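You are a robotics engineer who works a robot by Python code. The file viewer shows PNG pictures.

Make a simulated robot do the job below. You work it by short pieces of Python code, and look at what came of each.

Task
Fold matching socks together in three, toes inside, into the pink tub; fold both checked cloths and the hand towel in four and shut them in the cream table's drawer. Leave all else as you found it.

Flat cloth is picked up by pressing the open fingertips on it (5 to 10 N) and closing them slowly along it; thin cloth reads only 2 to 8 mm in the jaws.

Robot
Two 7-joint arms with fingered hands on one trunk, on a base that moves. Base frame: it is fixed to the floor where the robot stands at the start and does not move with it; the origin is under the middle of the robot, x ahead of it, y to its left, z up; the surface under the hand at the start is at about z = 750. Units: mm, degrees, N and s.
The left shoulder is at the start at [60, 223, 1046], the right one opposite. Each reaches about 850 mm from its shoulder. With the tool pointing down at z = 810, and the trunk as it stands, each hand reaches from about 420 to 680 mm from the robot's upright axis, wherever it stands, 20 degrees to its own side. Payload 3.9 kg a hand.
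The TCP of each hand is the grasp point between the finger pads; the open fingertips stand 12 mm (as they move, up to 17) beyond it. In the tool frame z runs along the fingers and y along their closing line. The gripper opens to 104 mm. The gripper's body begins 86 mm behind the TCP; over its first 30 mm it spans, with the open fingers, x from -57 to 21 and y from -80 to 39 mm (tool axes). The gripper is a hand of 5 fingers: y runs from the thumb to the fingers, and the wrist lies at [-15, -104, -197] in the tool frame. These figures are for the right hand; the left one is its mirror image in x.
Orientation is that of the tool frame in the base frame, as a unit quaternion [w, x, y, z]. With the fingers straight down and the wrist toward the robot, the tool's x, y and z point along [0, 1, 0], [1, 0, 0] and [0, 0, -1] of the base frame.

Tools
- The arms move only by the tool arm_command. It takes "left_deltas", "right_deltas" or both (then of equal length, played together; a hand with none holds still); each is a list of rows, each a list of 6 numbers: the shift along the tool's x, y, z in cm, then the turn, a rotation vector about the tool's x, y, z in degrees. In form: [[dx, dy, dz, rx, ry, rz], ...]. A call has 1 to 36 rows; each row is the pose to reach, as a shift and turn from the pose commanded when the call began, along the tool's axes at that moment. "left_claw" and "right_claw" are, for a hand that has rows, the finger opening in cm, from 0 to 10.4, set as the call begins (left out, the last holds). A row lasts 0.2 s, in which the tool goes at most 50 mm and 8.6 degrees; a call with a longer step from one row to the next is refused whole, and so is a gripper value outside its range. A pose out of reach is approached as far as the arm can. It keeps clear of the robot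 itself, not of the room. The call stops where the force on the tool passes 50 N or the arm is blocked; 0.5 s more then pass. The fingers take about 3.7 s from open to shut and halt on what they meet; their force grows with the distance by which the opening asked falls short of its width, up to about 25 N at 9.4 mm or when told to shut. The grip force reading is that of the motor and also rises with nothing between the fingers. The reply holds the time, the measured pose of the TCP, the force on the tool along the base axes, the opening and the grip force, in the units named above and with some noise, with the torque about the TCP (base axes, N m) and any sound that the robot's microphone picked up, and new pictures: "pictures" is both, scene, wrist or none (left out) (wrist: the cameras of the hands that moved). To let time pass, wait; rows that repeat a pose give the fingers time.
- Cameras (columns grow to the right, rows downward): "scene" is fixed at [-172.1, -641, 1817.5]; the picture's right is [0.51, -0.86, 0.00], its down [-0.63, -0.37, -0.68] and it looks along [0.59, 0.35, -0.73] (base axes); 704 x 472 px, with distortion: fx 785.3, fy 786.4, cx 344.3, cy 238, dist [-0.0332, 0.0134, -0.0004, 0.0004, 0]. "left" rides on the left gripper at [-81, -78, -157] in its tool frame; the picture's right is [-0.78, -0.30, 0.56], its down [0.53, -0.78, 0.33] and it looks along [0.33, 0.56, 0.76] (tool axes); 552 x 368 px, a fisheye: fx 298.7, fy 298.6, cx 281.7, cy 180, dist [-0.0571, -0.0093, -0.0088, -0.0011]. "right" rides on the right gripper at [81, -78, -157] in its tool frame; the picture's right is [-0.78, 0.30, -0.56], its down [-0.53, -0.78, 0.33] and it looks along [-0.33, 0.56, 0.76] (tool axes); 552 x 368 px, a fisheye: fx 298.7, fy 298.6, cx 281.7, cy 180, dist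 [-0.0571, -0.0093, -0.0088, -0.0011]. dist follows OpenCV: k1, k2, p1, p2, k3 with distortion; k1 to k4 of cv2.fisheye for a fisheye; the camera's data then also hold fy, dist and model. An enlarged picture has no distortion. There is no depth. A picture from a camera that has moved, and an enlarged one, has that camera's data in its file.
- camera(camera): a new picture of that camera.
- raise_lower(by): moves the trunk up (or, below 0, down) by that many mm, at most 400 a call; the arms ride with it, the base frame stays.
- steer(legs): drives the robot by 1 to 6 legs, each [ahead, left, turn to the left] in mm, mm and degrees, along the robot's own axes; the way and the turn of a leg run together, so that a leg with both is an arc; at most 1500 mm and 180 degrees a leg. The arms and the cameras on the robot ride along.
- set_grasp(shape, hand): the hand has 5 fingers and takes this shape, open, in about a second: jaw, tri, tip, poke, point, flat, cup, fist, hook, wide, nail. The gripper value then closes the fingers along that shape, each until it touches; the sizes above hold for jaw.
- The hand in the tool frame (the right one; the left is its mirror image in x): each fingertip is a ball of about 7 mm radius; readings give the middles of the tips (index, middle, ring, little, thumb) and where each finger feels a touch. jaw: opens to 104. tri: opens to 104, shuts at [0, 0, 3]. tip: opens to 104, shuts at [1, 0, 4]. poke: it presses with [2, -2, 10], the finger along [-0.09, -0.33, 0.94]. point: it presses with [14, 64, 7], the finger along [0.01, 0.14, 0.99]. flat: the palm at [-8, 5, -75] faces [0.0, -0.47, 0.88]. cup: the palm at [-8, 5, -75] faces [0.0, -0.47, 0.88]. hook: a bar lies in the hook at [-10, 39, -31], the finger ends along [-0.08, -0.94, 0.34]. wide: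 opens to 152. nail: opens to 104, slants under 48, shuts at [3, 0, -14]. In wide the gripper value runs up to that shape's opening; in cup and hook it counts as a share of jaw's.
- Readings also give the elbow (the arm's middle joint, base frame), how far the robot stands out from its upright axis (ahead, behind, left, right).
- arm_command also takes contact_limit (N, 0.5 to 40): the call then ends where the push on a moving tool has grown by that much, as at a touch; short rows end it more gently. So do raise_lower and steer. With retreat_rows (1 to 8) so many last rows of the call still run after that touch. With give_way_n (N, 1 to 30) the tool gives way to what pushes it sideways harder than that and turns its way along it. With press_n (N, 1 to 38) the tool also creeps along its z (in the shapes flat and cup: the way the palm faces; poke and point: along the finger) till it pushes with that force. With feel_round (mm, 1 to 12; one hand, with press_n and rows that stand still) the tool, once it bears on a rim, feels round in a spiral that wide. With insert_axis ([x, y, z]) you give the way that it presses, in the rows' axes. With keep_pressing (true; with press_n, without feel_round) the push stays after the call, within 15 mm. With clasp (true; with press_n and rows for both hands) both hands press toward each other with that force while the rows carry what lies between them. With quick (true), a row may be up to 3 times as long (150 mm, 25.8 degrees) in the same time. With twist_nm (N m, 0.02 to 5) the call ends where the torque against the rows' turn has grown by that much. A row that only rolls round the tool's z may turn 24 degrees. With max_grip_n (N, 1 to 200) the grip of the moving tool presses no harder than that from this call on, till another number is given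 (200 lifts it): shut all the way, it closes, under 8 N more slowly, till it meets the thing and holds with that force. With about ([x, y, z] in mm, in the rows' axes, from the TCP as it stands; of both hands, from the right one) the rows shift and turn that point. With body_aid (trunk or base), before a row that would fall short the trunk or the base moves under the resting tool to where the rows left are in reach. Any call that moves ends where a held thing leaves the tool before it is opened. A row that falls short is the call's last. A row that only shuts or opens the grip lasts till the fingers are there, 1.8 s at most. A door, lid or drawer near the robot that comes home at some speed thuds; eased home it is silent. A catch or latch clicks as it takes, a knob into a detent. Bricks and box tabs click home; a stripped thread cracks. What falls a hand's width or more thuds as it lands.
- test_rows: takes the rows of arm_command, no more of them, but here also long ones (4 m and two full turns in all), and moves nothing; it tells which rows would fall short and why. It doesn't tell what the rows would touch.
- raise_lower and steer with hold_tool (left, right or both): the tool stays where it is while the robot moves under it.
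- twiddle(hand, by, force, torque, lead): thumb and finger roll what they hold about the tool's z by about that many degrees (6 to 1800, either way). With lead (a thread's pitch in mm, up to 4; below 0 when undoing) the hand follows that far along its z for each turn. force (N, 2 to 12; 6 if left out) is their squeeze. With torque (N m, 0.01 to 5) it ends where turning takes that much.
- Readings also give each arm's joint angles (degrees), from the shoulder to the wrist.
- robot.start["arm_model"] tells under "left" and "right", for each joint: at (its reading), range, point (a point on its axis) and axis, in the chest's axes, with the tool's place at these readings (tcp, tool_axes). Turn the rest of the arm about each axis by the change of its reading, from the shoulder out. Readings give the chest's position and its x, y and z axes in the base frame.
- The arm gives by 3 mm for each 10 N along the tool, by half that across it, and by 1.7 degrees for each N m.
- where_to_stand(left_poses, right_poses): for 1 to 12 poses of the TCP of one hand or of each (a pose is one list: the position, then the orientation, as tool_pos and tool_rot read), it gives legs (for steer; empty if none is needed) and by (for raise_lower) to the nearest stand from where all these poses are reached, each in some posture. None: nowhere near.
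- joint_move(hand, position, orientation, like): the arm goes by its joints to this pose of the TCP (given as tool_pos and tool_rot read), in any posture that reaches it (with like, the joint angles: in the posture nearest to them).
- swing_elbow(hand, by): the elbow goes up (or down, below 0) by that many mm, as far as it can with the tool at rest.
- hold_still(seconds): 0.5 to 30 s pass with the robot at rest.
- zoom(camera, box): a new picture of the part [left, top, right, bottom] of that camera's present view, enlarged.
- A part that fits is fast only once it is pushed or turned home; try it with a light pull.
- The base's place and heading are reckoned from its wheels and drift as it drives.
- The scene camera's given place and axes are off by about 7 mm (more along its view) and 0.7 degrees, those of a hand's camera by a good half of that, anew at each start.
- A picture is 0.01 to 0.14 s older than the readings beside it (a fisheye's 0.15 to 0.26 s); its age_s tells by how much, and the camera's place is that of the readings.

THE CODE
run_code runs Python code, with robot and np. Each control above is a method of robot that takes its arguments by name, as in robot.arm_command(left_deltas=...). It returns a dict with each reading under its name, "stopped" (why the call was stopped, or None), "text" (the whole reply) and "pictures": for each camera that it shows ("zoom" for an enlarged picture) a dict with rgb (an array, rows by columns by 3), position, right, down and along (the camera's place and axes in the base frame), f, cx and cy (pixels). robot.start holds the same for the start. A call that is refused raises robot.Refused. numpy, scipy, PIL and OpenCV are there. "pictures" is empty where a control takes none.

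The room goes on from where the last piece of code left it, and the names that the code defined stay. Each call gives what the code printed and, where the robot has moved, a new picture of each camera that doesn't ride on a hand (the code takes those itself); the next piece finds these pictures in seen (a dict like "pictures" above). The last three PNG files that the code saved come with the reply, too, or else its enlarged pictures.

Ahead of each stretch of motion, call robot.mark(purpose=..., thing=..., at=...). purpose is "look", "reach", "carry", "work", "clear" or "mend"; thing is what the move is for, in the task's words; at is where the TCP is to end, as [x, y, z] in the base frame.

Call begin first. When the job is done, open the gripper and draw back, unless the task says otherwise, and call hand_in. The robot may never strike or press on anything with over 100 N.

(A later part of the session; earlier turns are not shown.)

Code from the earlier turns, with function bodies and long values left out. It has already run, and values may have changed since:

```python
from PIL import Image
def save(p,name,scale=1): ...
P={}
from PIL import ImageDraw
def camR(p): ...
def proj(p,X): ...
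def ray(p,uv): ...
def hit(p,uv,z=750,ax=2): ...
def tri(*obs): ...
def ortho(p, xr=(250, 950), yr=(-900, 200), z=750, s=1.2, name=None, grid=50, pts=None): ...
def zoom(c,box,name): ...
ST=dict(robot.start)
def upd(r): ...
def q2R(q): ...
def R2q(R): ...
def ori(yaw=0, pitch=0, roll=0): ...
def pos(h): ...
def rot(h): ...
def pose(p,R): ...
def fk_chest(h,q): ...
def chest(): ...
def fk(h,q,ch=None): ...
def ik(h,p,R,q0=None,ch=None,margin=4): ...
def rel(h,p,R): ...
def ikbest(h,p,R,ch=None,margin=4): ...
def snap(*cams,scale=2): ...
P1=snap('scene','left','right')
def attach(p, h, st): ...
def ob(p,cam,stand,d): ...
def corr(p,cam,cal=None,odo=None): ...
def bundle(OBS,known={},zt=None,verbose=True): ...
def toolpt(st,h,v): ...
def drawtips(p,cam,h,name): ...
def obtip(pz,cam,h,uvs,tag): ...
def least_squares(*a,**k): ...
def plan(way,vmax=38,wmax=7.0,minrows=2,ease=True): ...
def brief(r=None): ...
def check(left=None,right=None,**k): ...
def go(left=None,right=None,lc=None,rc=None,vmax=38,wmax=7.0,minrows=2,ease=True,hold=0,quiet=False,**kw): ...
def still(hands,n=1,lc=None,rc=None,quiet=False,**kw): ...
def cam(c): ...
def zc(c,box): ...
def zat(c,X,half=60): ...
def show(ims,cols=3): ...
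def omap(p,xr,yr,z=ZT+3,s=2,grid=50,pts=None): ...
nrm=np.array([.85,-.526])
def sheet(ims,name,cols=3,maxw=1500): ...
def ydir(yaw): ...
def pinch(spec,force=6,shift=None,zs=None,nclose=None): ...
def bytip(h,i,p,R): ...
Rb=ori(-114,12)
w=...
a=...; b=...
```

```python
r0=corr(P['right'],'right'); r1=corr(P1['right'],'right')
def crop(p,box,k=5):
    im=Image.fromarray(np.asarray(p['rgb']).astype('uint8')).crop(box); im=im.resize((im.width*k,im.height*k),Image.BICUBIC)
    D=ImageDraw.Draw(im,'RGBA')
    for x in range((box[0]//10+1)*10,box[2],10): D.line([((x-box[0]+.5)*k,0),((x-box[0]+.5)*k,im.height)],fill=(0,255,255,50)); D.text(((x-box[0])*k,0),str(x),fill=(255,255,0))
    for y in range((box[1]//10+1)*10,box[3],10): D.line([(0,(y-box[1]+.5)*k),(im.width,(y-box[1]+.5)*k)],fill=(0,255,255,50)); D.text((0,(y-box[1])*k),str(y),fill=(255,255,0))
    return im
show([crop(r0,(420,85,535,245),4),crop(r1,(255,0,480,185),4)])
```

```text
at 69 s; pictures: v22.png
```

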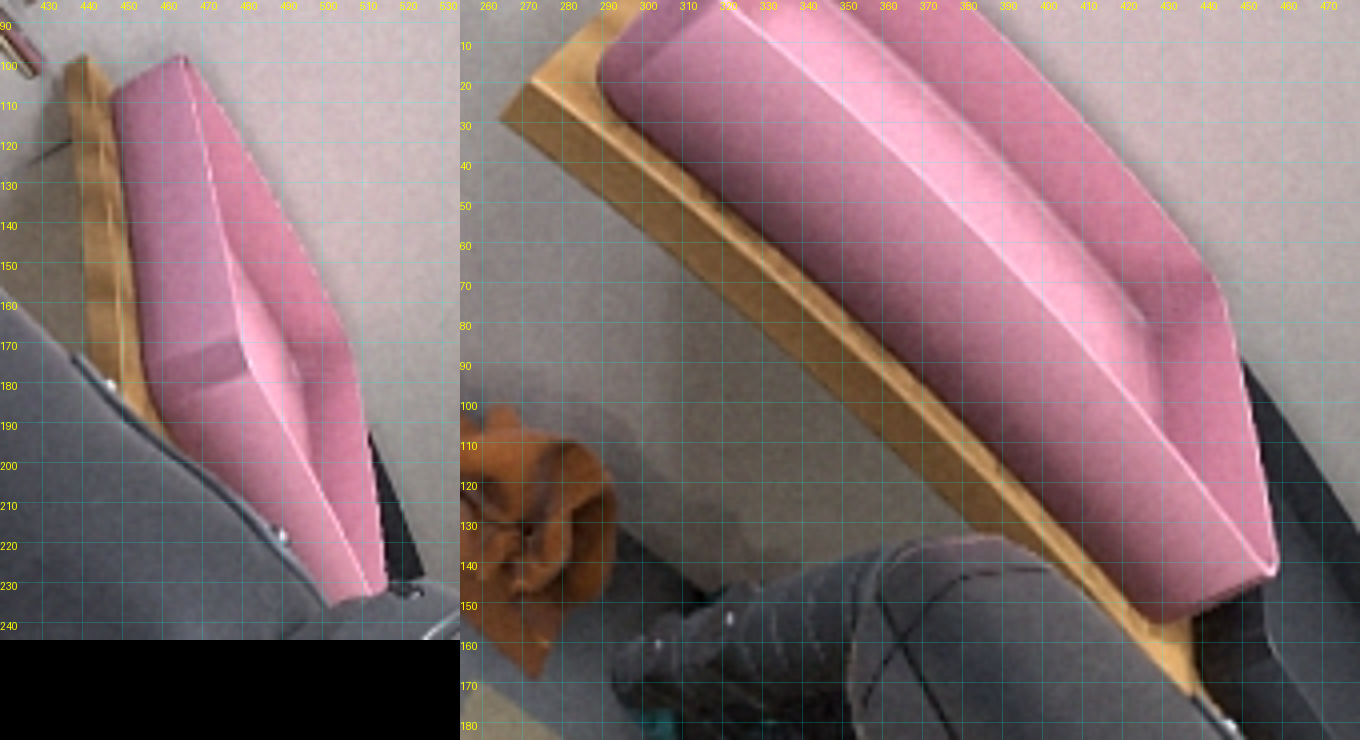

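```python
print('rim BR',tri((r0,(507.5,173)),(r1,(445,72))))
print('shelf top FL',tri((corr(P['scene'],'scene'),(1369/2,597/2)),(r1,(272,19))))
print('shelf bot FL',tri((corr(P['scene'],'scene'),(1369/2,613/2)),(r1,(264,29))))
for z in (1130,1140,1150,1160):
    print(z,'FL',hit(r0,(481,176),z).round(),'BL',hit(r0,(465,99),z).round(),'BR0',hit(r0,(507.5,173),z).round(),'BR1',hit(r1,(445,72),z).round(),'FR',hit(r1,(458,142),z).round(),'front',hit(r1,(324,0),z).round(),hit(r0,(512,232),z).round())
lz=zat('left',[640,-820,1110],70)
show([lz,cam('right')])
```

```text
rim BR (array([ 748.9, -970.4, 1131.8]), [0.0, 0.0])
shelf top FL (array([ 562. , -697.3, 1075.8]), [1.0, 1.0])
shelf bot FL (array([ 567. , -699.7, 1056.5]), [1.2, 1.2])
1130 FL [ 560. -717. 1130.] BL [ 755. -719. 1130.] BR0 [ 757. -981. 1130.] BR1 [ 757. -975. 1130.] FR [ 565. -966. 1130.] front [ 568. -725. 1130.] [ 562. -922. 1130.]
1140 FL [ 533. -685. 1140.] BL [ 710. -687. 1140.] BR0 [ 712. -924. 1140.] BR1 [ 712. -950. 1140.] FR [ 538. -941. 1140.] front [ 541. -723. 1140.] [ 535. -871. 1140.]
1150 FL [ 506. -653. 1150.] BL [ 665. -655. 1150.] BR0 [ 666. -868. 1150.] BR1 [ 668. -925. 1150.] FR [ 512. -917. 1150.] front [ 514. -721. 1150.] [ 508. -820. 1150.]
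1160 FL [ 479. -621. 1160.] BL [ 620. -623. 1160.] BR0 [ 621. -812. 1160.] BR1 [ 623. -900. 1160.] FR [ 485. -893. 1160.] front [ 487. -719. 1160.] [ 480. -769. 1160.]
at 69 s; pictures: v23.png
```

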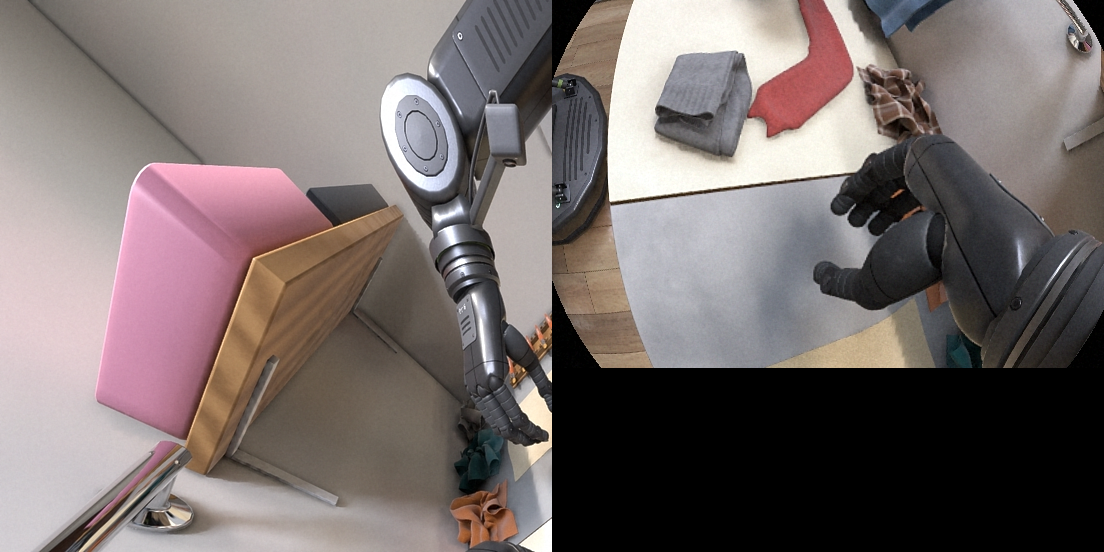

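```python
p=robot.camera(camera='left')['pictures']['left']
u=proj(p,lz['position']+ray(lz,(480,450))[0]*600); print(u)
z1=zc('left',[u[0]-22,u[1]-22,u[0]+22,u[1]+22])
show([z1,zat('right',[700,-1000,770],80)])
for tp,yaw,pit in [([650,-790,1200],-18,0),([650,-790,1095],-18,0),([650,-900,1200],-25,0),([650,-900,1095],-25,0),([650,-900,1200],-25,25),([650,-900,1095],-25,15)]:
    q,e=ikbest('right',tp,ori(yaw,pit)); print(tp,yaw,pit,q.round(),round(e,1))
    print('   ',robot.test_rows(right_deltas=[rel('right',[440,-620,900],ori(-18)),rel('right',[440,-700,1200],ori(-18,pit)),rel('right',tp,ori(yaw,pit))])['text'].split('\n')[0])
```

```text
[177.94431785  47.9817019 ]
[650, -790, 1200] -18 0 [134.  23. -51.   8.  41. -90.  -3.] 0.7
    every row is in reach
[650, -790, 1095] -18 0 [107.  41. -43.  54.  46. -98.  14.] 0.0
    every row is in reach
[650, -900, 1200] -25 0 [133.  30. -31.   7.  19. -84.  -6.] 34.7
    right hand would fall short: row 3 (row 3: the arm is stretched; short by 53.0 mm and 1.0 degrees; the last pose is in reach with the trunk moved by 200.0 mm; with body_aid the robot looks for a place from which the rows are in reach)
[650, -900, 1095] -25 0 [119.  38. -47.  22.  41. -85.  -1.] 0.0
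    every row is in reach
[650, -900, 1200] -25 25 [112.  49. -40.  54.  38. -80.  10.] 0.0
    every row is in reach
[650, -900, 1095] -25 15 [100.  52. -38.  58.  42. -82.  13.] 0.0
    every row is in reach
at 69 s; pictures: scene, v24.png
```

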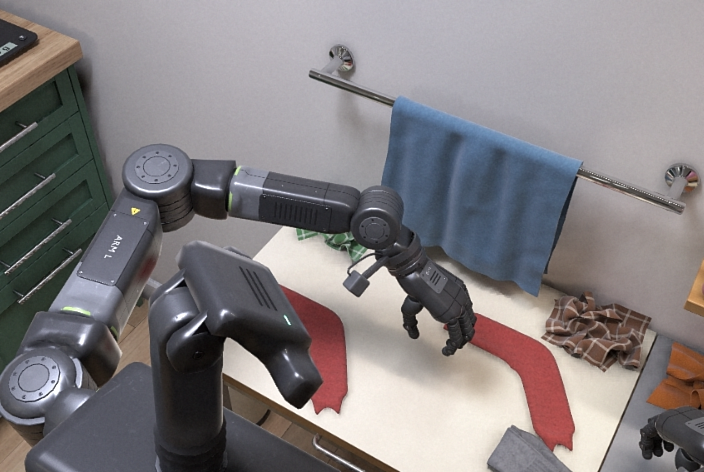

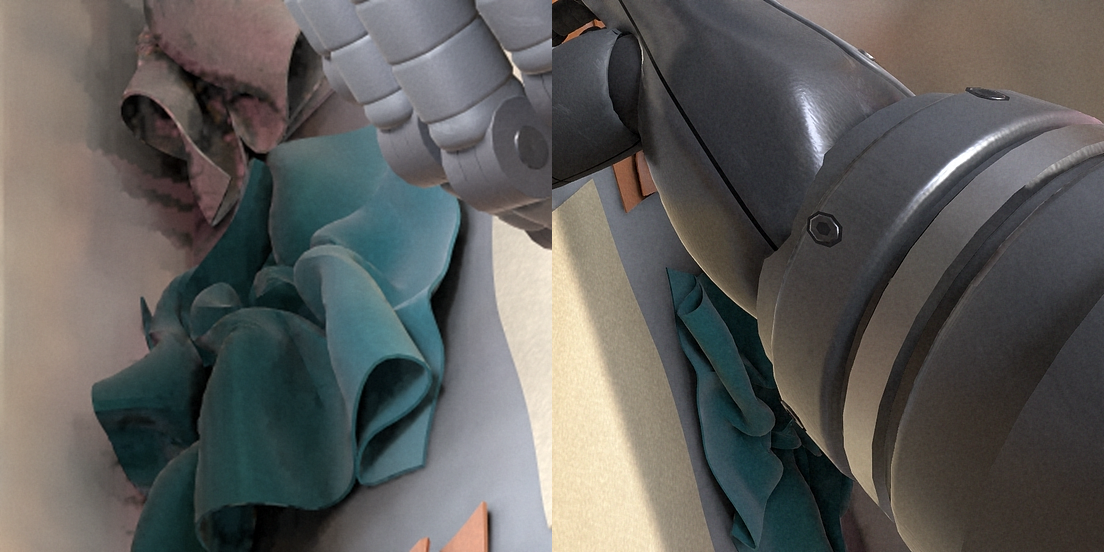

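```python
b=cam('right'); s=cam('scene')
gL=np.array([627,-416.]); gR=np.array([519.,-604.])
wl=[([590,-410,835],ori(-84)),([*gL,790],ori(-82))]
wr=[([505,-660,835],ori(38)),([*gR,790],ori(32))]
if check(wl,wr,vmax=30):
    robot.mark(purpose="reach",thing="red sock",at=[*gL,765])
    go(wl,wr,lc=4.0,rc=4.0,vmax=30)
    a,b=cam('left'),cam('right')
    tl=[toolpt(ST,'left',t) for t in ST['left_fingertips']]; tr=[toolpt(ST,'right',t) for t in ST['right_fingertips']]
    show([a,b,omap(a,(440,700),(-680,-350),z=755,s=2,pts=tl+tr),omap(b,(440,700),(-680,-350),z=755,s=2,pts=tl+tr)],2)
```

```text
8 rows: every row is in reach
left [ 627.9 -416.4  789.3] yaw/pitch/roll [-82.3  -0.2   0.1] F [-0.2, -0.4, 0.3] w 39.0 g 0.2 elb [397.0, -114.0, 1019.0]
right [ 520.2 -603.9  789.7] yaw/pitch/roll [31.7 -0.  -0.4] F [-0.1, 0.3, 0.0] w 39.0 g 0.1 elb [190.0, -843.0, 958.0]
  > left joints allow a turn about the tool's z of: [10.0, -130.0]
  > right joints allow a turn about the tool's z of: [150.0, -180.0]
at 71 s; pictures: scene, v25.png
```

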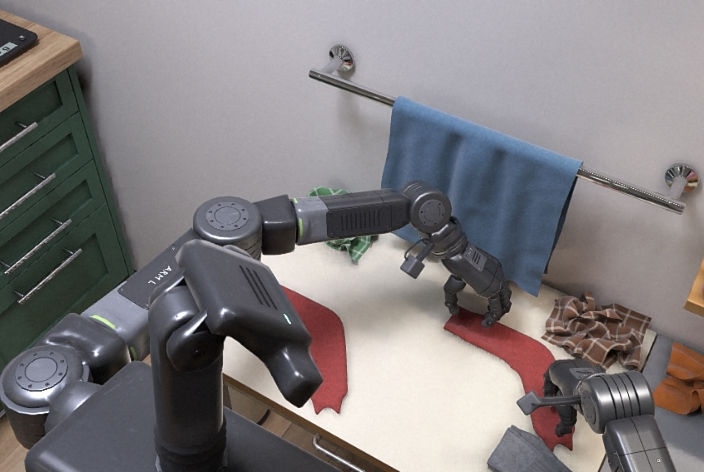

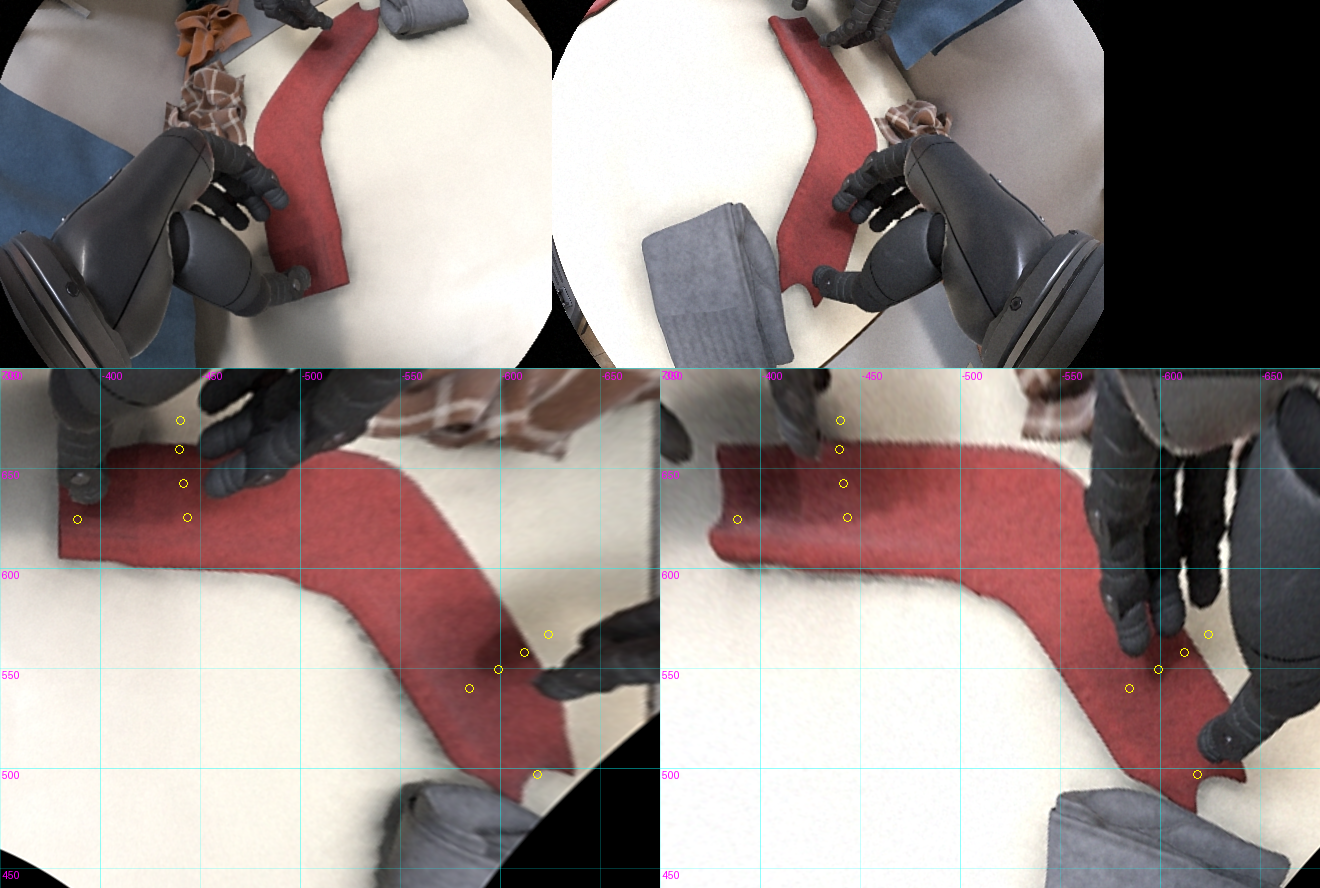

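```python
gL=np.array([629,-415.]); gR=np.array([523.,-603.])
go([([*gL,771],ori(-82))],[([*gR,771],ori(32))],vmax=12,quiet=True)
pinch({'left':19,'right':19},force=6)
hL,hR=pos('left')[:2],pos('right')[:2]
show([zat('left',pos('left'),80),zat('right',pos('right'),80),cam('left'),cam('right')],2)
```

```text
pressed [('left', np.float64(763.1), [-1.0, 1.2, 6.7]), ('right', np.float64(763.1), [-0.4, 0.0, 5.5])]
left [ 631.7 -434.   763.8] yaw/pitch/roll [-81.7   0.3  -0. ] F [-0.8, 1.3, 5.9] w 0.0 g 25.6 elb [393.0, -142.0, 1000.0]
right [ 538.4 -592.6  763.5] yaw/pitch/roll [32.3 -0.   0.3] F [-1.1, 0.3, 5.8] w 0.0 g 25.3 elb [206.0, -829.0, 940.0]
  > left_mean force: [-0.64, 1.05, 6.49]
  > right_mean force: [-1.26, 0.27, 6.33]
  > left joints allow a turn about the tool's z of: [10.0, -120.0]
  > right joints allow a turn about the tool's z of: [160.0, -170.0]
[[[-6.8, 3.8, 3.2], [9.4, 4.5, 3.5], [27.8, -0.6, 0.5], [42.1, 2.0, -12.1], [1.0, -8.9, 4.3]], [[5.6, 1.7, 4.1], [-10.8, 3.2, 4.3], [-27.9, -0.1, -0.6], [-42.9, 2.2, -13.2], [-1.5, -9.4, 4.1]]]
at 76 s; pictures: scene, v26.png
```

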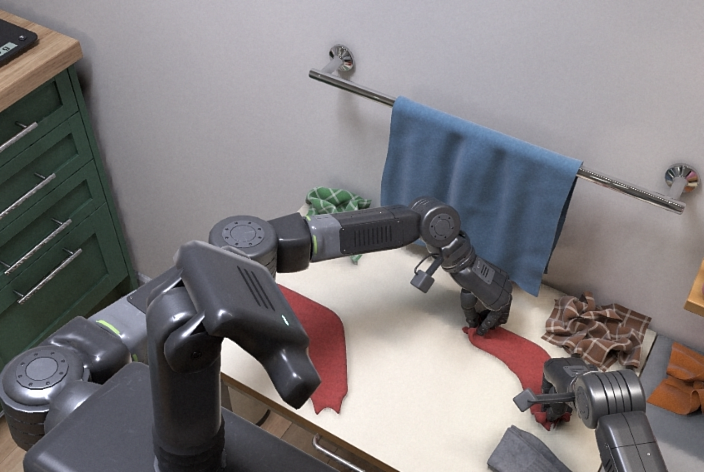

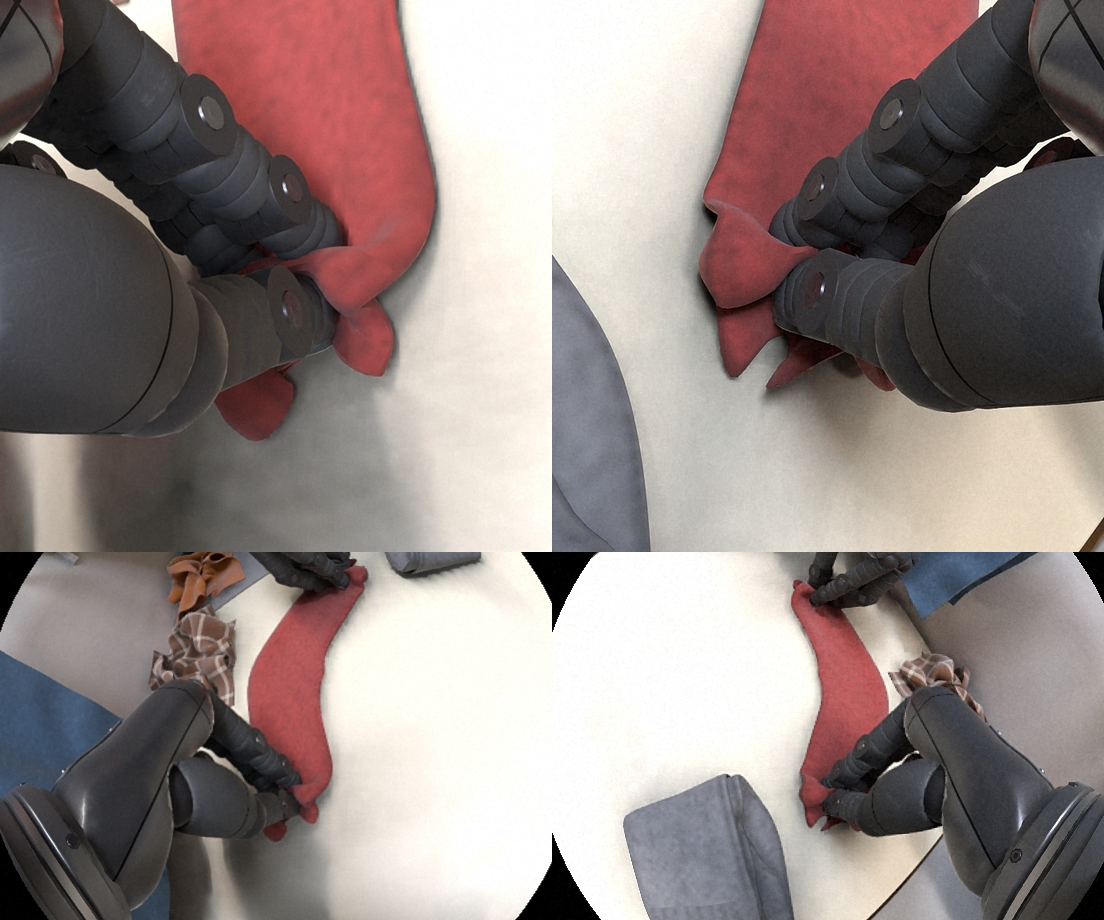

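```python
sh=np.array([-118.5,333.3]); fL,fR=hL+sh+[0,3],hR+sh+[-3,-2]
oL,oR=ori(-82),ori(32)
wl=[([*hL,805],oL),([*(hL+sh*.2),850],oL),([*(fL+nrm*28-sh*.12),855],oL),([*(fL+nrm*28),822],oL),([*(fL+nrm*14),794],oL),([*fL,775],oL)]
wr=[([*hR,805],oR),([*(hR+sh*.2),850],oR),([*(fR+nrm*28-sh*.12),855],oR),([*(fR+nrm*28),822],oR),([*(fR+nrm*14),794],oR),([*fR,775],oR)]
if check(wl,wr,vmax=24):
    robot.mark(purpose="carry",thing="red sock",at=[*fL,768])
    go(wl[:4],wr[:4],vmax=28,quiet=True)
    go(wl[4:],wr[4:],vmax=14)
    a,b=cam('left'),cam('right')
    show([a,b,omap(a,(330,590),(-350,-20),z=758,s=2),omap(b,(330,590),(-350,-20),z=758,s=2)],2)
```

```text
22 rows: every row is in reach
left [512.9 -98.2 775.2] yaw/pitch/roll [-81.9   0.1  -0.1] F [-0.2, -0.3, 0.2] w 0.0 g 25.3 elb [256.0, 164.0, 1016.0]
right [ 416.4 -261.6  775.3] yaw/pitch/roll [32.3  0.1  0.3] F [0.1, 0.1, 0.1] w 0.0 g 24.5 elb [345.0, -622.0, 884.0]
  > left joints allow a turn about the tool's z of: [140.0, -190.0]
  > right joints allow a turn about the tool's z of: [110.0, -220.0]
at 82 s; pictures: scene, v27.png
```

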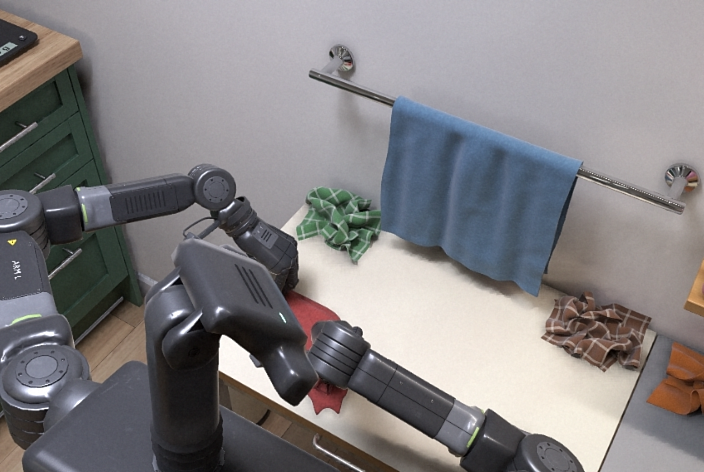

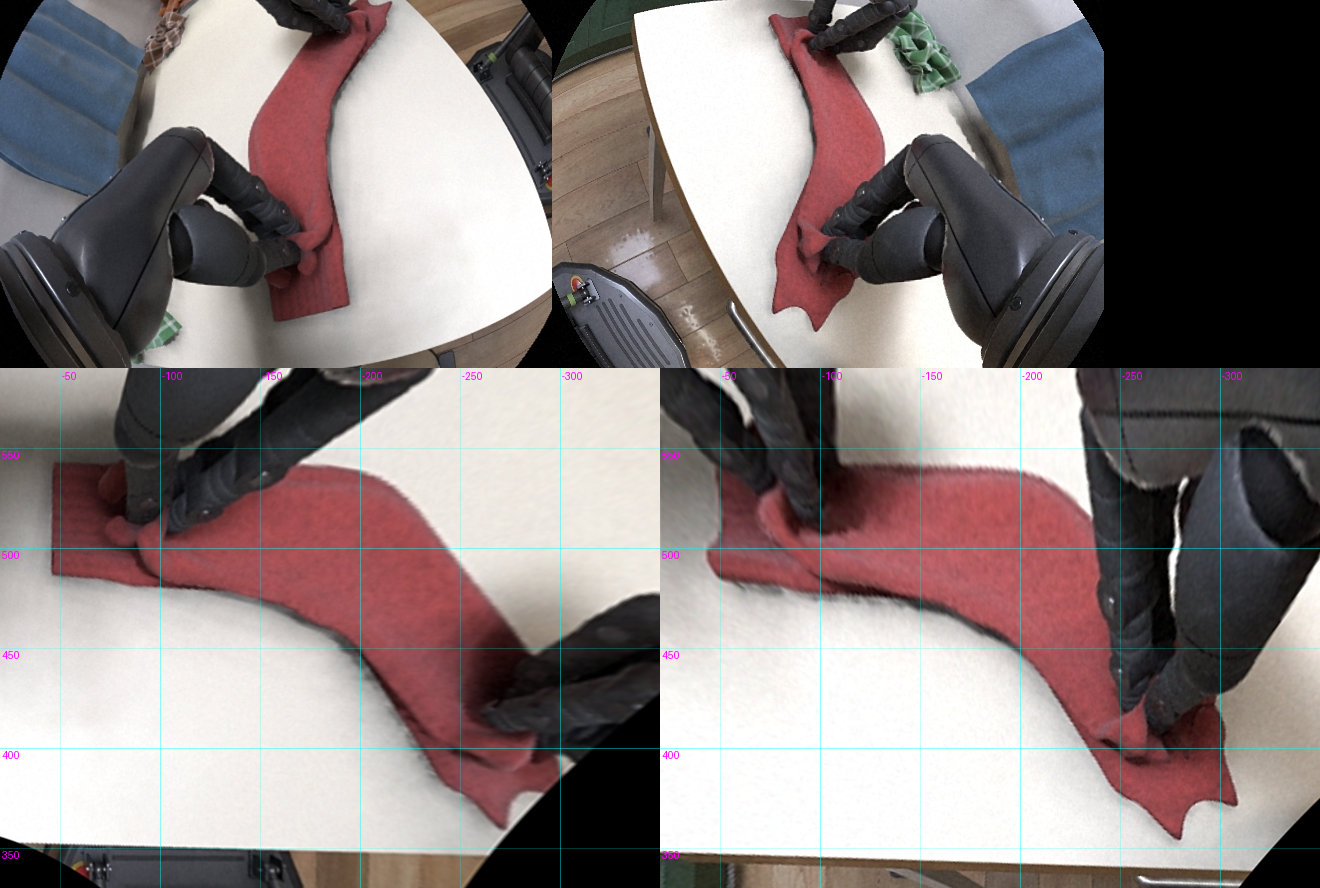

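```python
go([([*fL,766.5],oL)],[([*fR,766.5],oR)],vmax=8,quiet=True)
robot.mark(purpose="clear",thing="red sock",at=[*(fL-ydir(-82)*20),766])
go([([*(fL-ydir(-82)*20),765.5],oL)],[([*(fR-ydir(32)*20),765.5],oR)],lc=4.0,rc=4.0,minrows=7,ease=False)
a,b=cam('left'),cam('right')
show([zat('left',pos('left'),80),zat('right',pos('right'),80),omap(a,(330,590),(-350,-20),z=758,s=2),omap(b,(330,590),(-350,-20),z=758,s=2)],2)
```

```text
left [510.6 -77.5 765.4] yaw/pitch/roll [-82.3   0.3  -0.3] F [-0.2, -0.7, 0.9] w 41.0 g 0.1 elb [248.0, 170.0, 1015.0]
right [ 399.8 -271.7  765.5] yaw/pitch/roll [31.7  0.  -0.3] F [0.3, 0.3, 1.3] w 40.3 g 0.0 elb [338.0, -628.9, 875.0]
  > left joints allow a turn about the tool's z of: [130.0, -200.0]
  > right joints allow a turn about the tool's z of: [100.0, -230.0]
at 85 s; pictures: scene, v28.png
```

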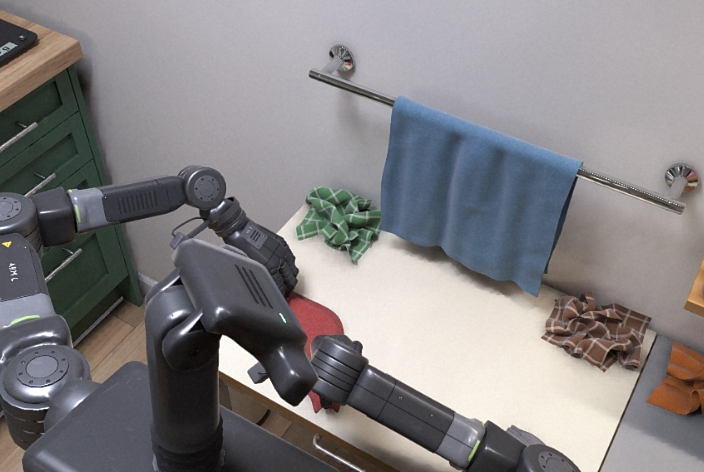

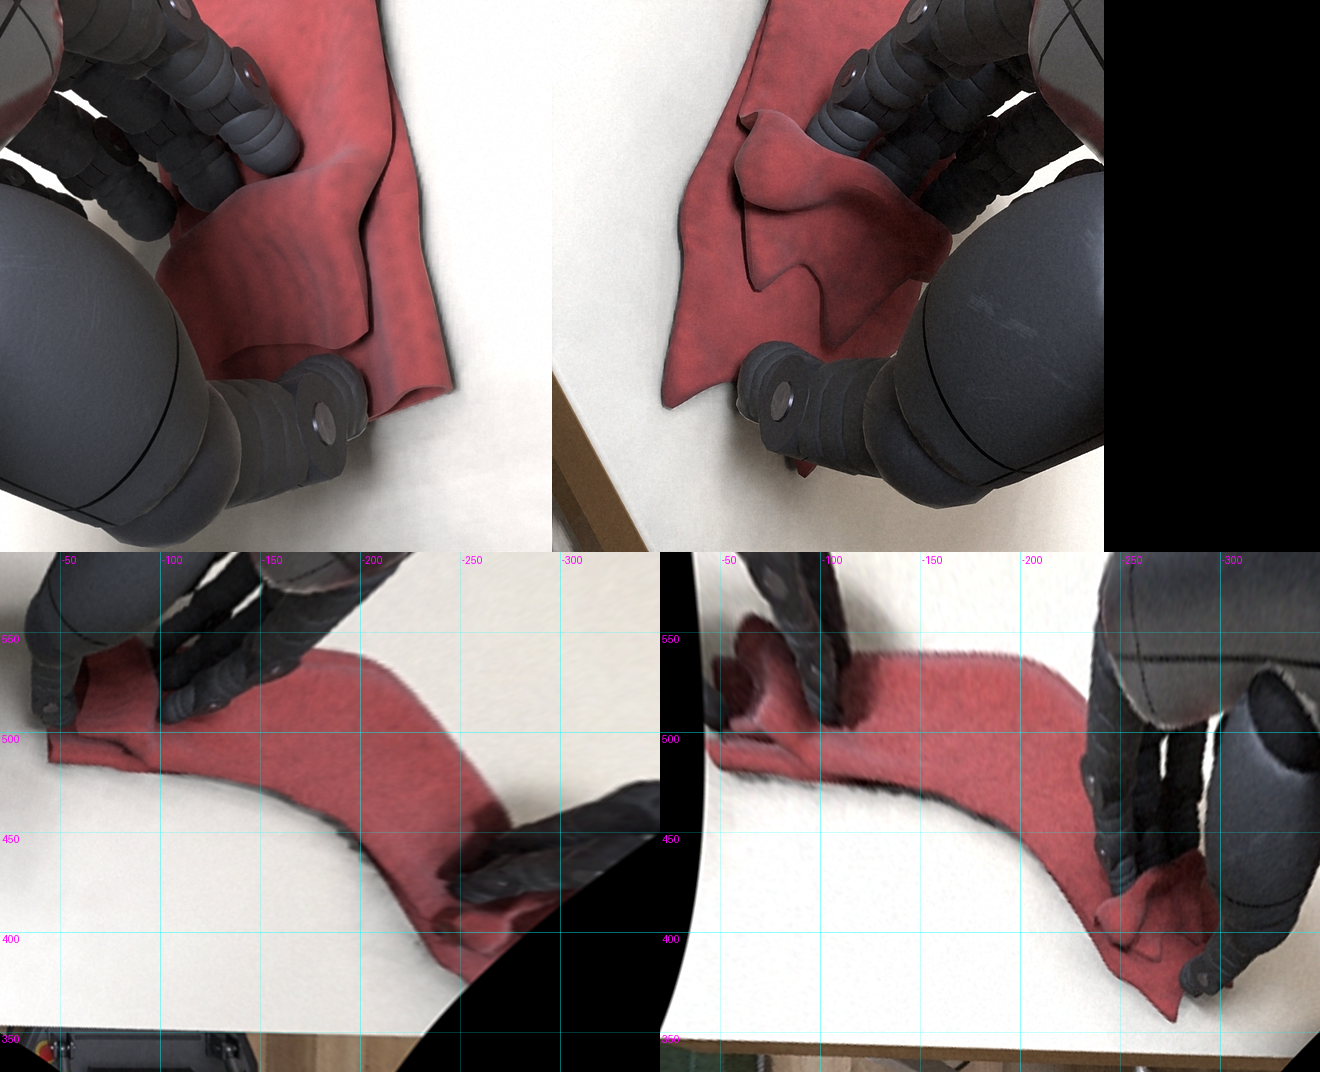

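```python
pL,pR=pos('left')[:2],pos('right')[:2]; dL,dR=-ydir(-82),-ydir(32)
wl=[([*(pL+dL*5),770],oL),([*(pL+dL*36),770],oL),([*(pL+dL*40),800],oL)]
wr=[([*(pR+dR*5),770],oR),([*(pR+dR*36),770],oR),([*(pR+dR*36),800],oR)]
if check(wl,wr,vmax=12):
    robot.mark(purpose="work",thing="red socks, smooth the ends",at=[*(pR+dR*36),770])
    go(wl,wr,vmax=12,rc=3.2)
    a,b=cam('left'),cam('right')
    show([zat('left',[515,-90,758],90),zat('right',[400,-270,758],90),omap(a,(330,590),(-350,-20),z=758,s=2),omap(b,(330,590),(-350,-20),z=758,s=2)],2)
```

```text
8 rows: every row is in reach
left [505.5 -38.  799.9] yaw/pitch/roll [-81.7  -0.4  -0.1] F [-0.1, -0.1, 0.1] w 40.3 g 0.1 elb [226.0, 183.0, 1025.0]
right [ 369.4 -290.8  799.7] yaw/pitch/roll [32.2 -0.   0.3] F [0.0, 0.0, 0.0] w 32.0 g 0.0 elb [342.0, -638.0, 885.0]
  > left joints allow a turn about the tool's z of: [130.0, -200.0]
  > right joints allow a turn about the tool's z of: [90.0, -240.0]
at 88 s; pictures: scene, v29.png
```

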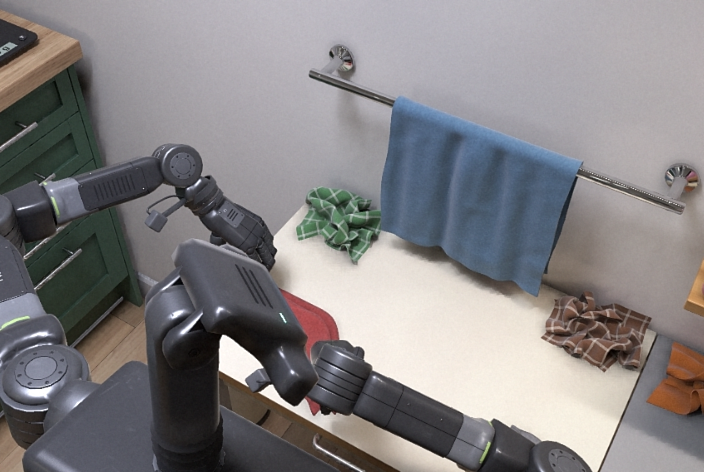

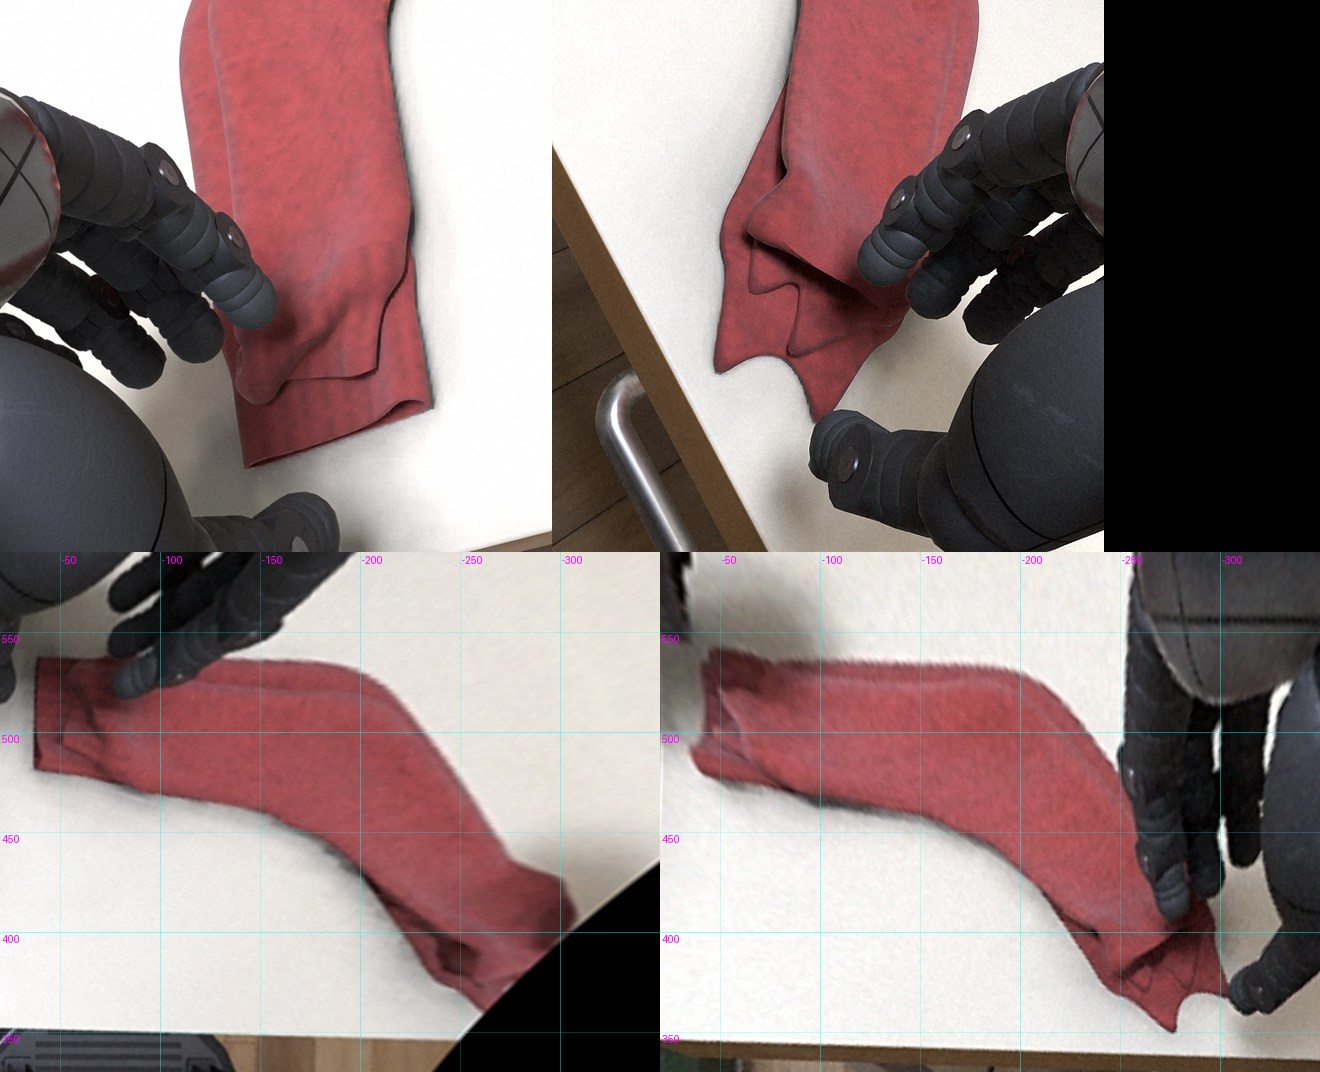

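```python
b=zat('right',[390,-275,758],60); a=zat('left',[390,-275,760],35)
show([b,a,omap(b,(335,455),(-330,-210),z=757,s=5,grid=10),omap(a,(335,455),(-330,-210),z=757,s=5,grid=10)],2)
```

```text
at 88 s; pictures: v30.png
```

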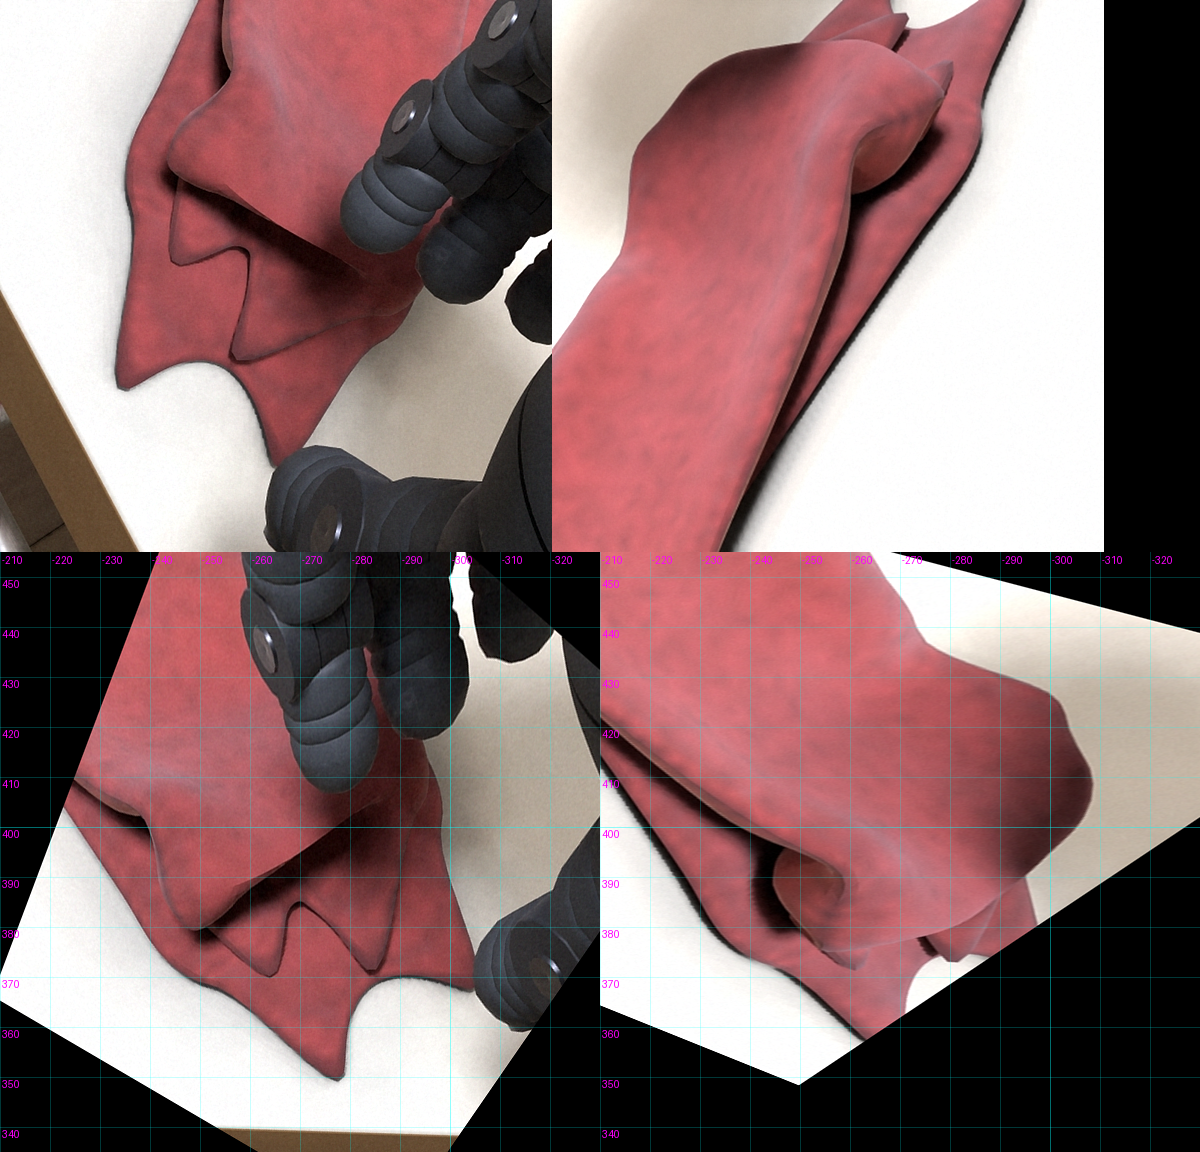

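```python
sc=corr(P['scene'],'scene')
print('cabinet foot',hit(sc,[(142,307),(80,338)],0).round())
g=np.array([395,-263.5]); F1=np.array([444,-235.5]); e=F1+ydir(55)*57
wl=[([500,30,835],ori(-84)),([500,90,845],ori(-86))]; wr=[([385,-270,795],ori(32)),([*g,773],ori(32))]
print(robot.test_rows(left_deltas=[rel('left',*wl[1])]*5,right_deltas=[rel('right',[*g,772],ori(32)),rel('right',[*F1,810],ori(43,-22)),rel('right',[*e,790],ori(55,-38)),rel('right',[450,-225,790],ori(55,12)),rel('right',[510,-140,790],ori(55,12))])['text'].split('\n')[0])
if check(wl,wr,vmax=25):
    robot.mark(purpose="reach",thing="toes of the red socks",at=[*g,765])
    go(wl,wr,rc=3.5,vmax=25,quiet=True)
    pinch({'right':15},force=7)
    show([zat('right',pos('right'),80),zat('left',pos('right'),30)])
```

```text
cabinet foot [[772. 605.   0.]
 [595. 685.   0.]]
every row is in reach
8 rows: every row is in reach
pressed [('right', np.float64(764.2), [-0.4, -0.7, 6.4])]
left [499.7  89.4 844.7] yaw/pitch/roll [-85.9   0.1   0.3] F [-0.3, -0.2, 0.0] w 40.3 g 0.1 elb [202.0, 196.0, 1042.0]
right [ 408.1 -255.3  764.6] yaw/pitch/roll [31.7  0.2  0.3] F [0.0, -0.2, 5.9] w 0.0 g 25.7 elb [340.0, -615.0, 874.0]
  > left_mean force: [-0.17, -0.06, 0.13]
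  > right_mean force: [0.59, 0.32, 7.14]
  > right joints allow a turn about the tool's z of: [100.0, -230.0]
[[[7.3, 4.5, 5.2], [-11.0, 3.7, 3.3], [-27.8, -0.2, 1.5], [-42.9, 1.2, -12.4], [0.1, -9.2, 3.8]]]
at 94 s; pictures: scene, v31.png
```

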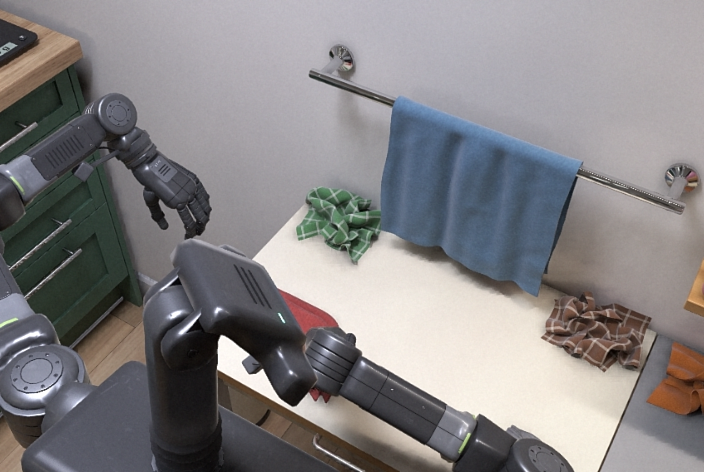

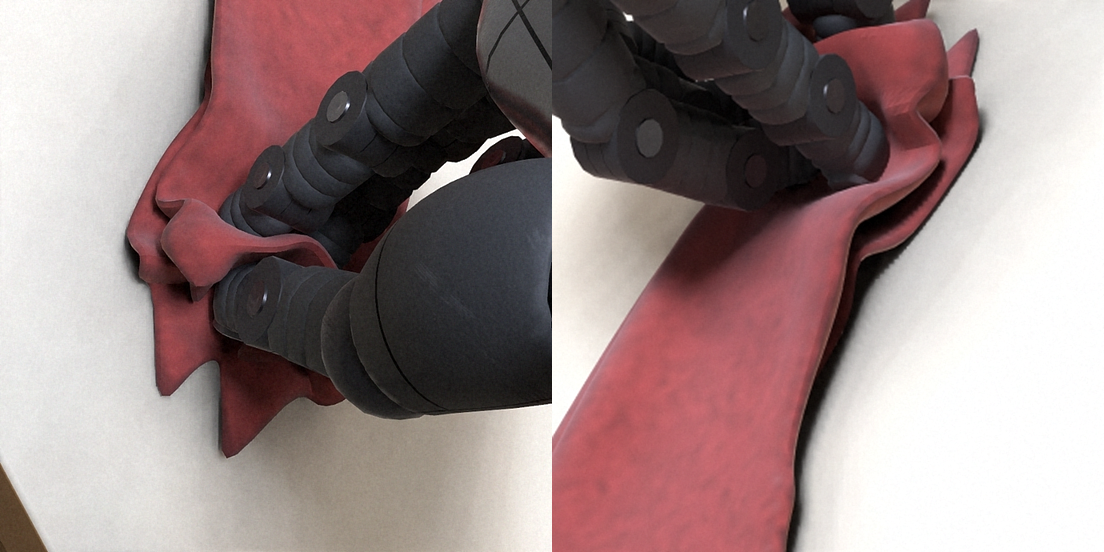

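```python
g=pos('right')[:2]
wr=[([*(g+ydir(32)*10),790],ori(34,-6)),([*F1,810],ori(43,-22)),([*e,789],ori(55,-38))]
robot.mark(purpose="work",thing="red socks, toe third",at=[*e,789])
go(None,wr,vmax=14,wmax=5)
b=zat('right',pos('right'),95); a=zat('left',pos('right'),45)
show([b,a,omap(b,(370,560),(-300,-100),z=758,s=3,grid=10),omap(a,(370,560),(-300,-100),z=758,s=3,grid=10)],2)
```

```text
left [499.9  89.8 844.4] yaw/pitch/roll [-85.9   0.1   0.3] F [-0.2, 0.0, 0.1] w 40.3 g 0.1 elb [201.0, 196.0, 1043.0]
right [ 476.  -188.1  785.3] yaw/pitch/roll [ 55.1 -38.2   0. ] F [-0.5, 0.2, 0.1] w 0.0 g 24.7 elb [373.0, -438.0, 1005.0]
  > right joints allow a turn about the tool's z of: [30.0, -30.0]
at 96 s; pictures: scene, v32.png
```

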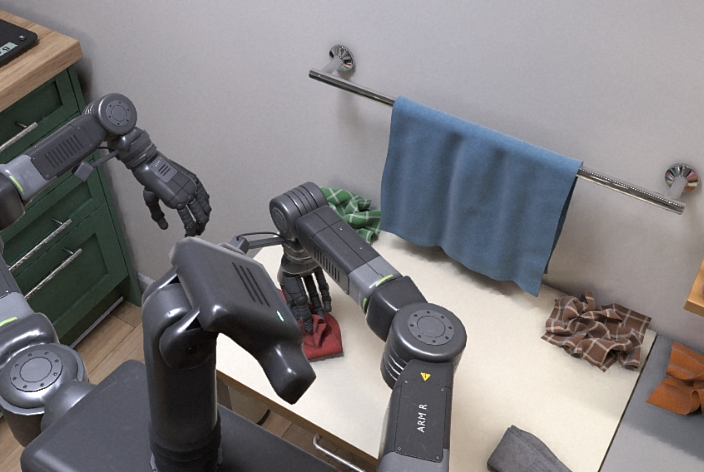

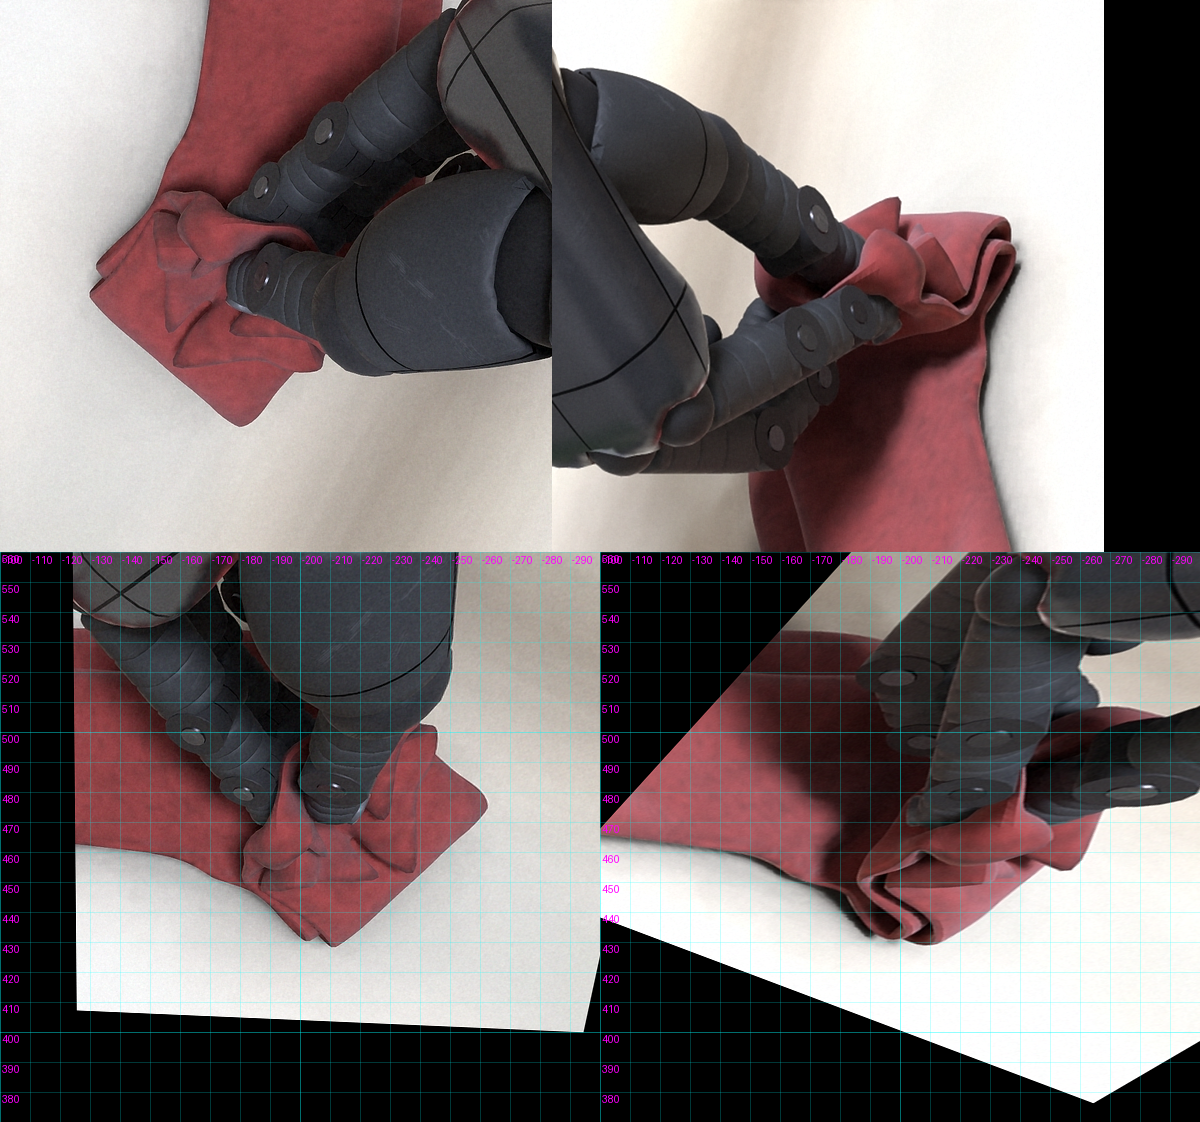

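```python
Rz=ori(55,-38); p0=pos('right')
go(None,[(p0+Rz.apply([0,-14,-4]),Rz)],rc=3.4,minrows=6,ease=False)
b=zat('right',[465,-205,775],85); a=zat('left',[465,-205,775],35); s=zat('scene',[465,-205,775],30)
print([toolpt(ST,'right',t).round() for t in ST['right_fingertips']])
show([b,a,s,omap(b,(400,530),(-280,-140),z=780,s=4,grid=10)],2)
```

```text
left [499.9  89.5 844.8] yaw/pitch/roll [-85.9   0.1   0.3] F [-0.2, 0.0, 0.1] w 40.3 g 0.0 elb [201.0, 196.0, 1042.0]
right [ 471.5 -196.1  797.2] yaw/pitch/roll [ 55.  -38.1  -0.2] F [-0.2, 0.2, 0.0] w 34.6 g 0.0 elb [379.0, -451.0, 1017.0]
  > right joints allow a turn about the tool's z of: [40.0, -40.0]
[array([ 476., -179.,  780.]), array([ 490., -189.,  779.]), array([ 504., -195.,  782.]), array([ 522., -196.,  791.]), array([ 459., -214.,  810.])]
at 98 s; pictures: scene, v33.png
```

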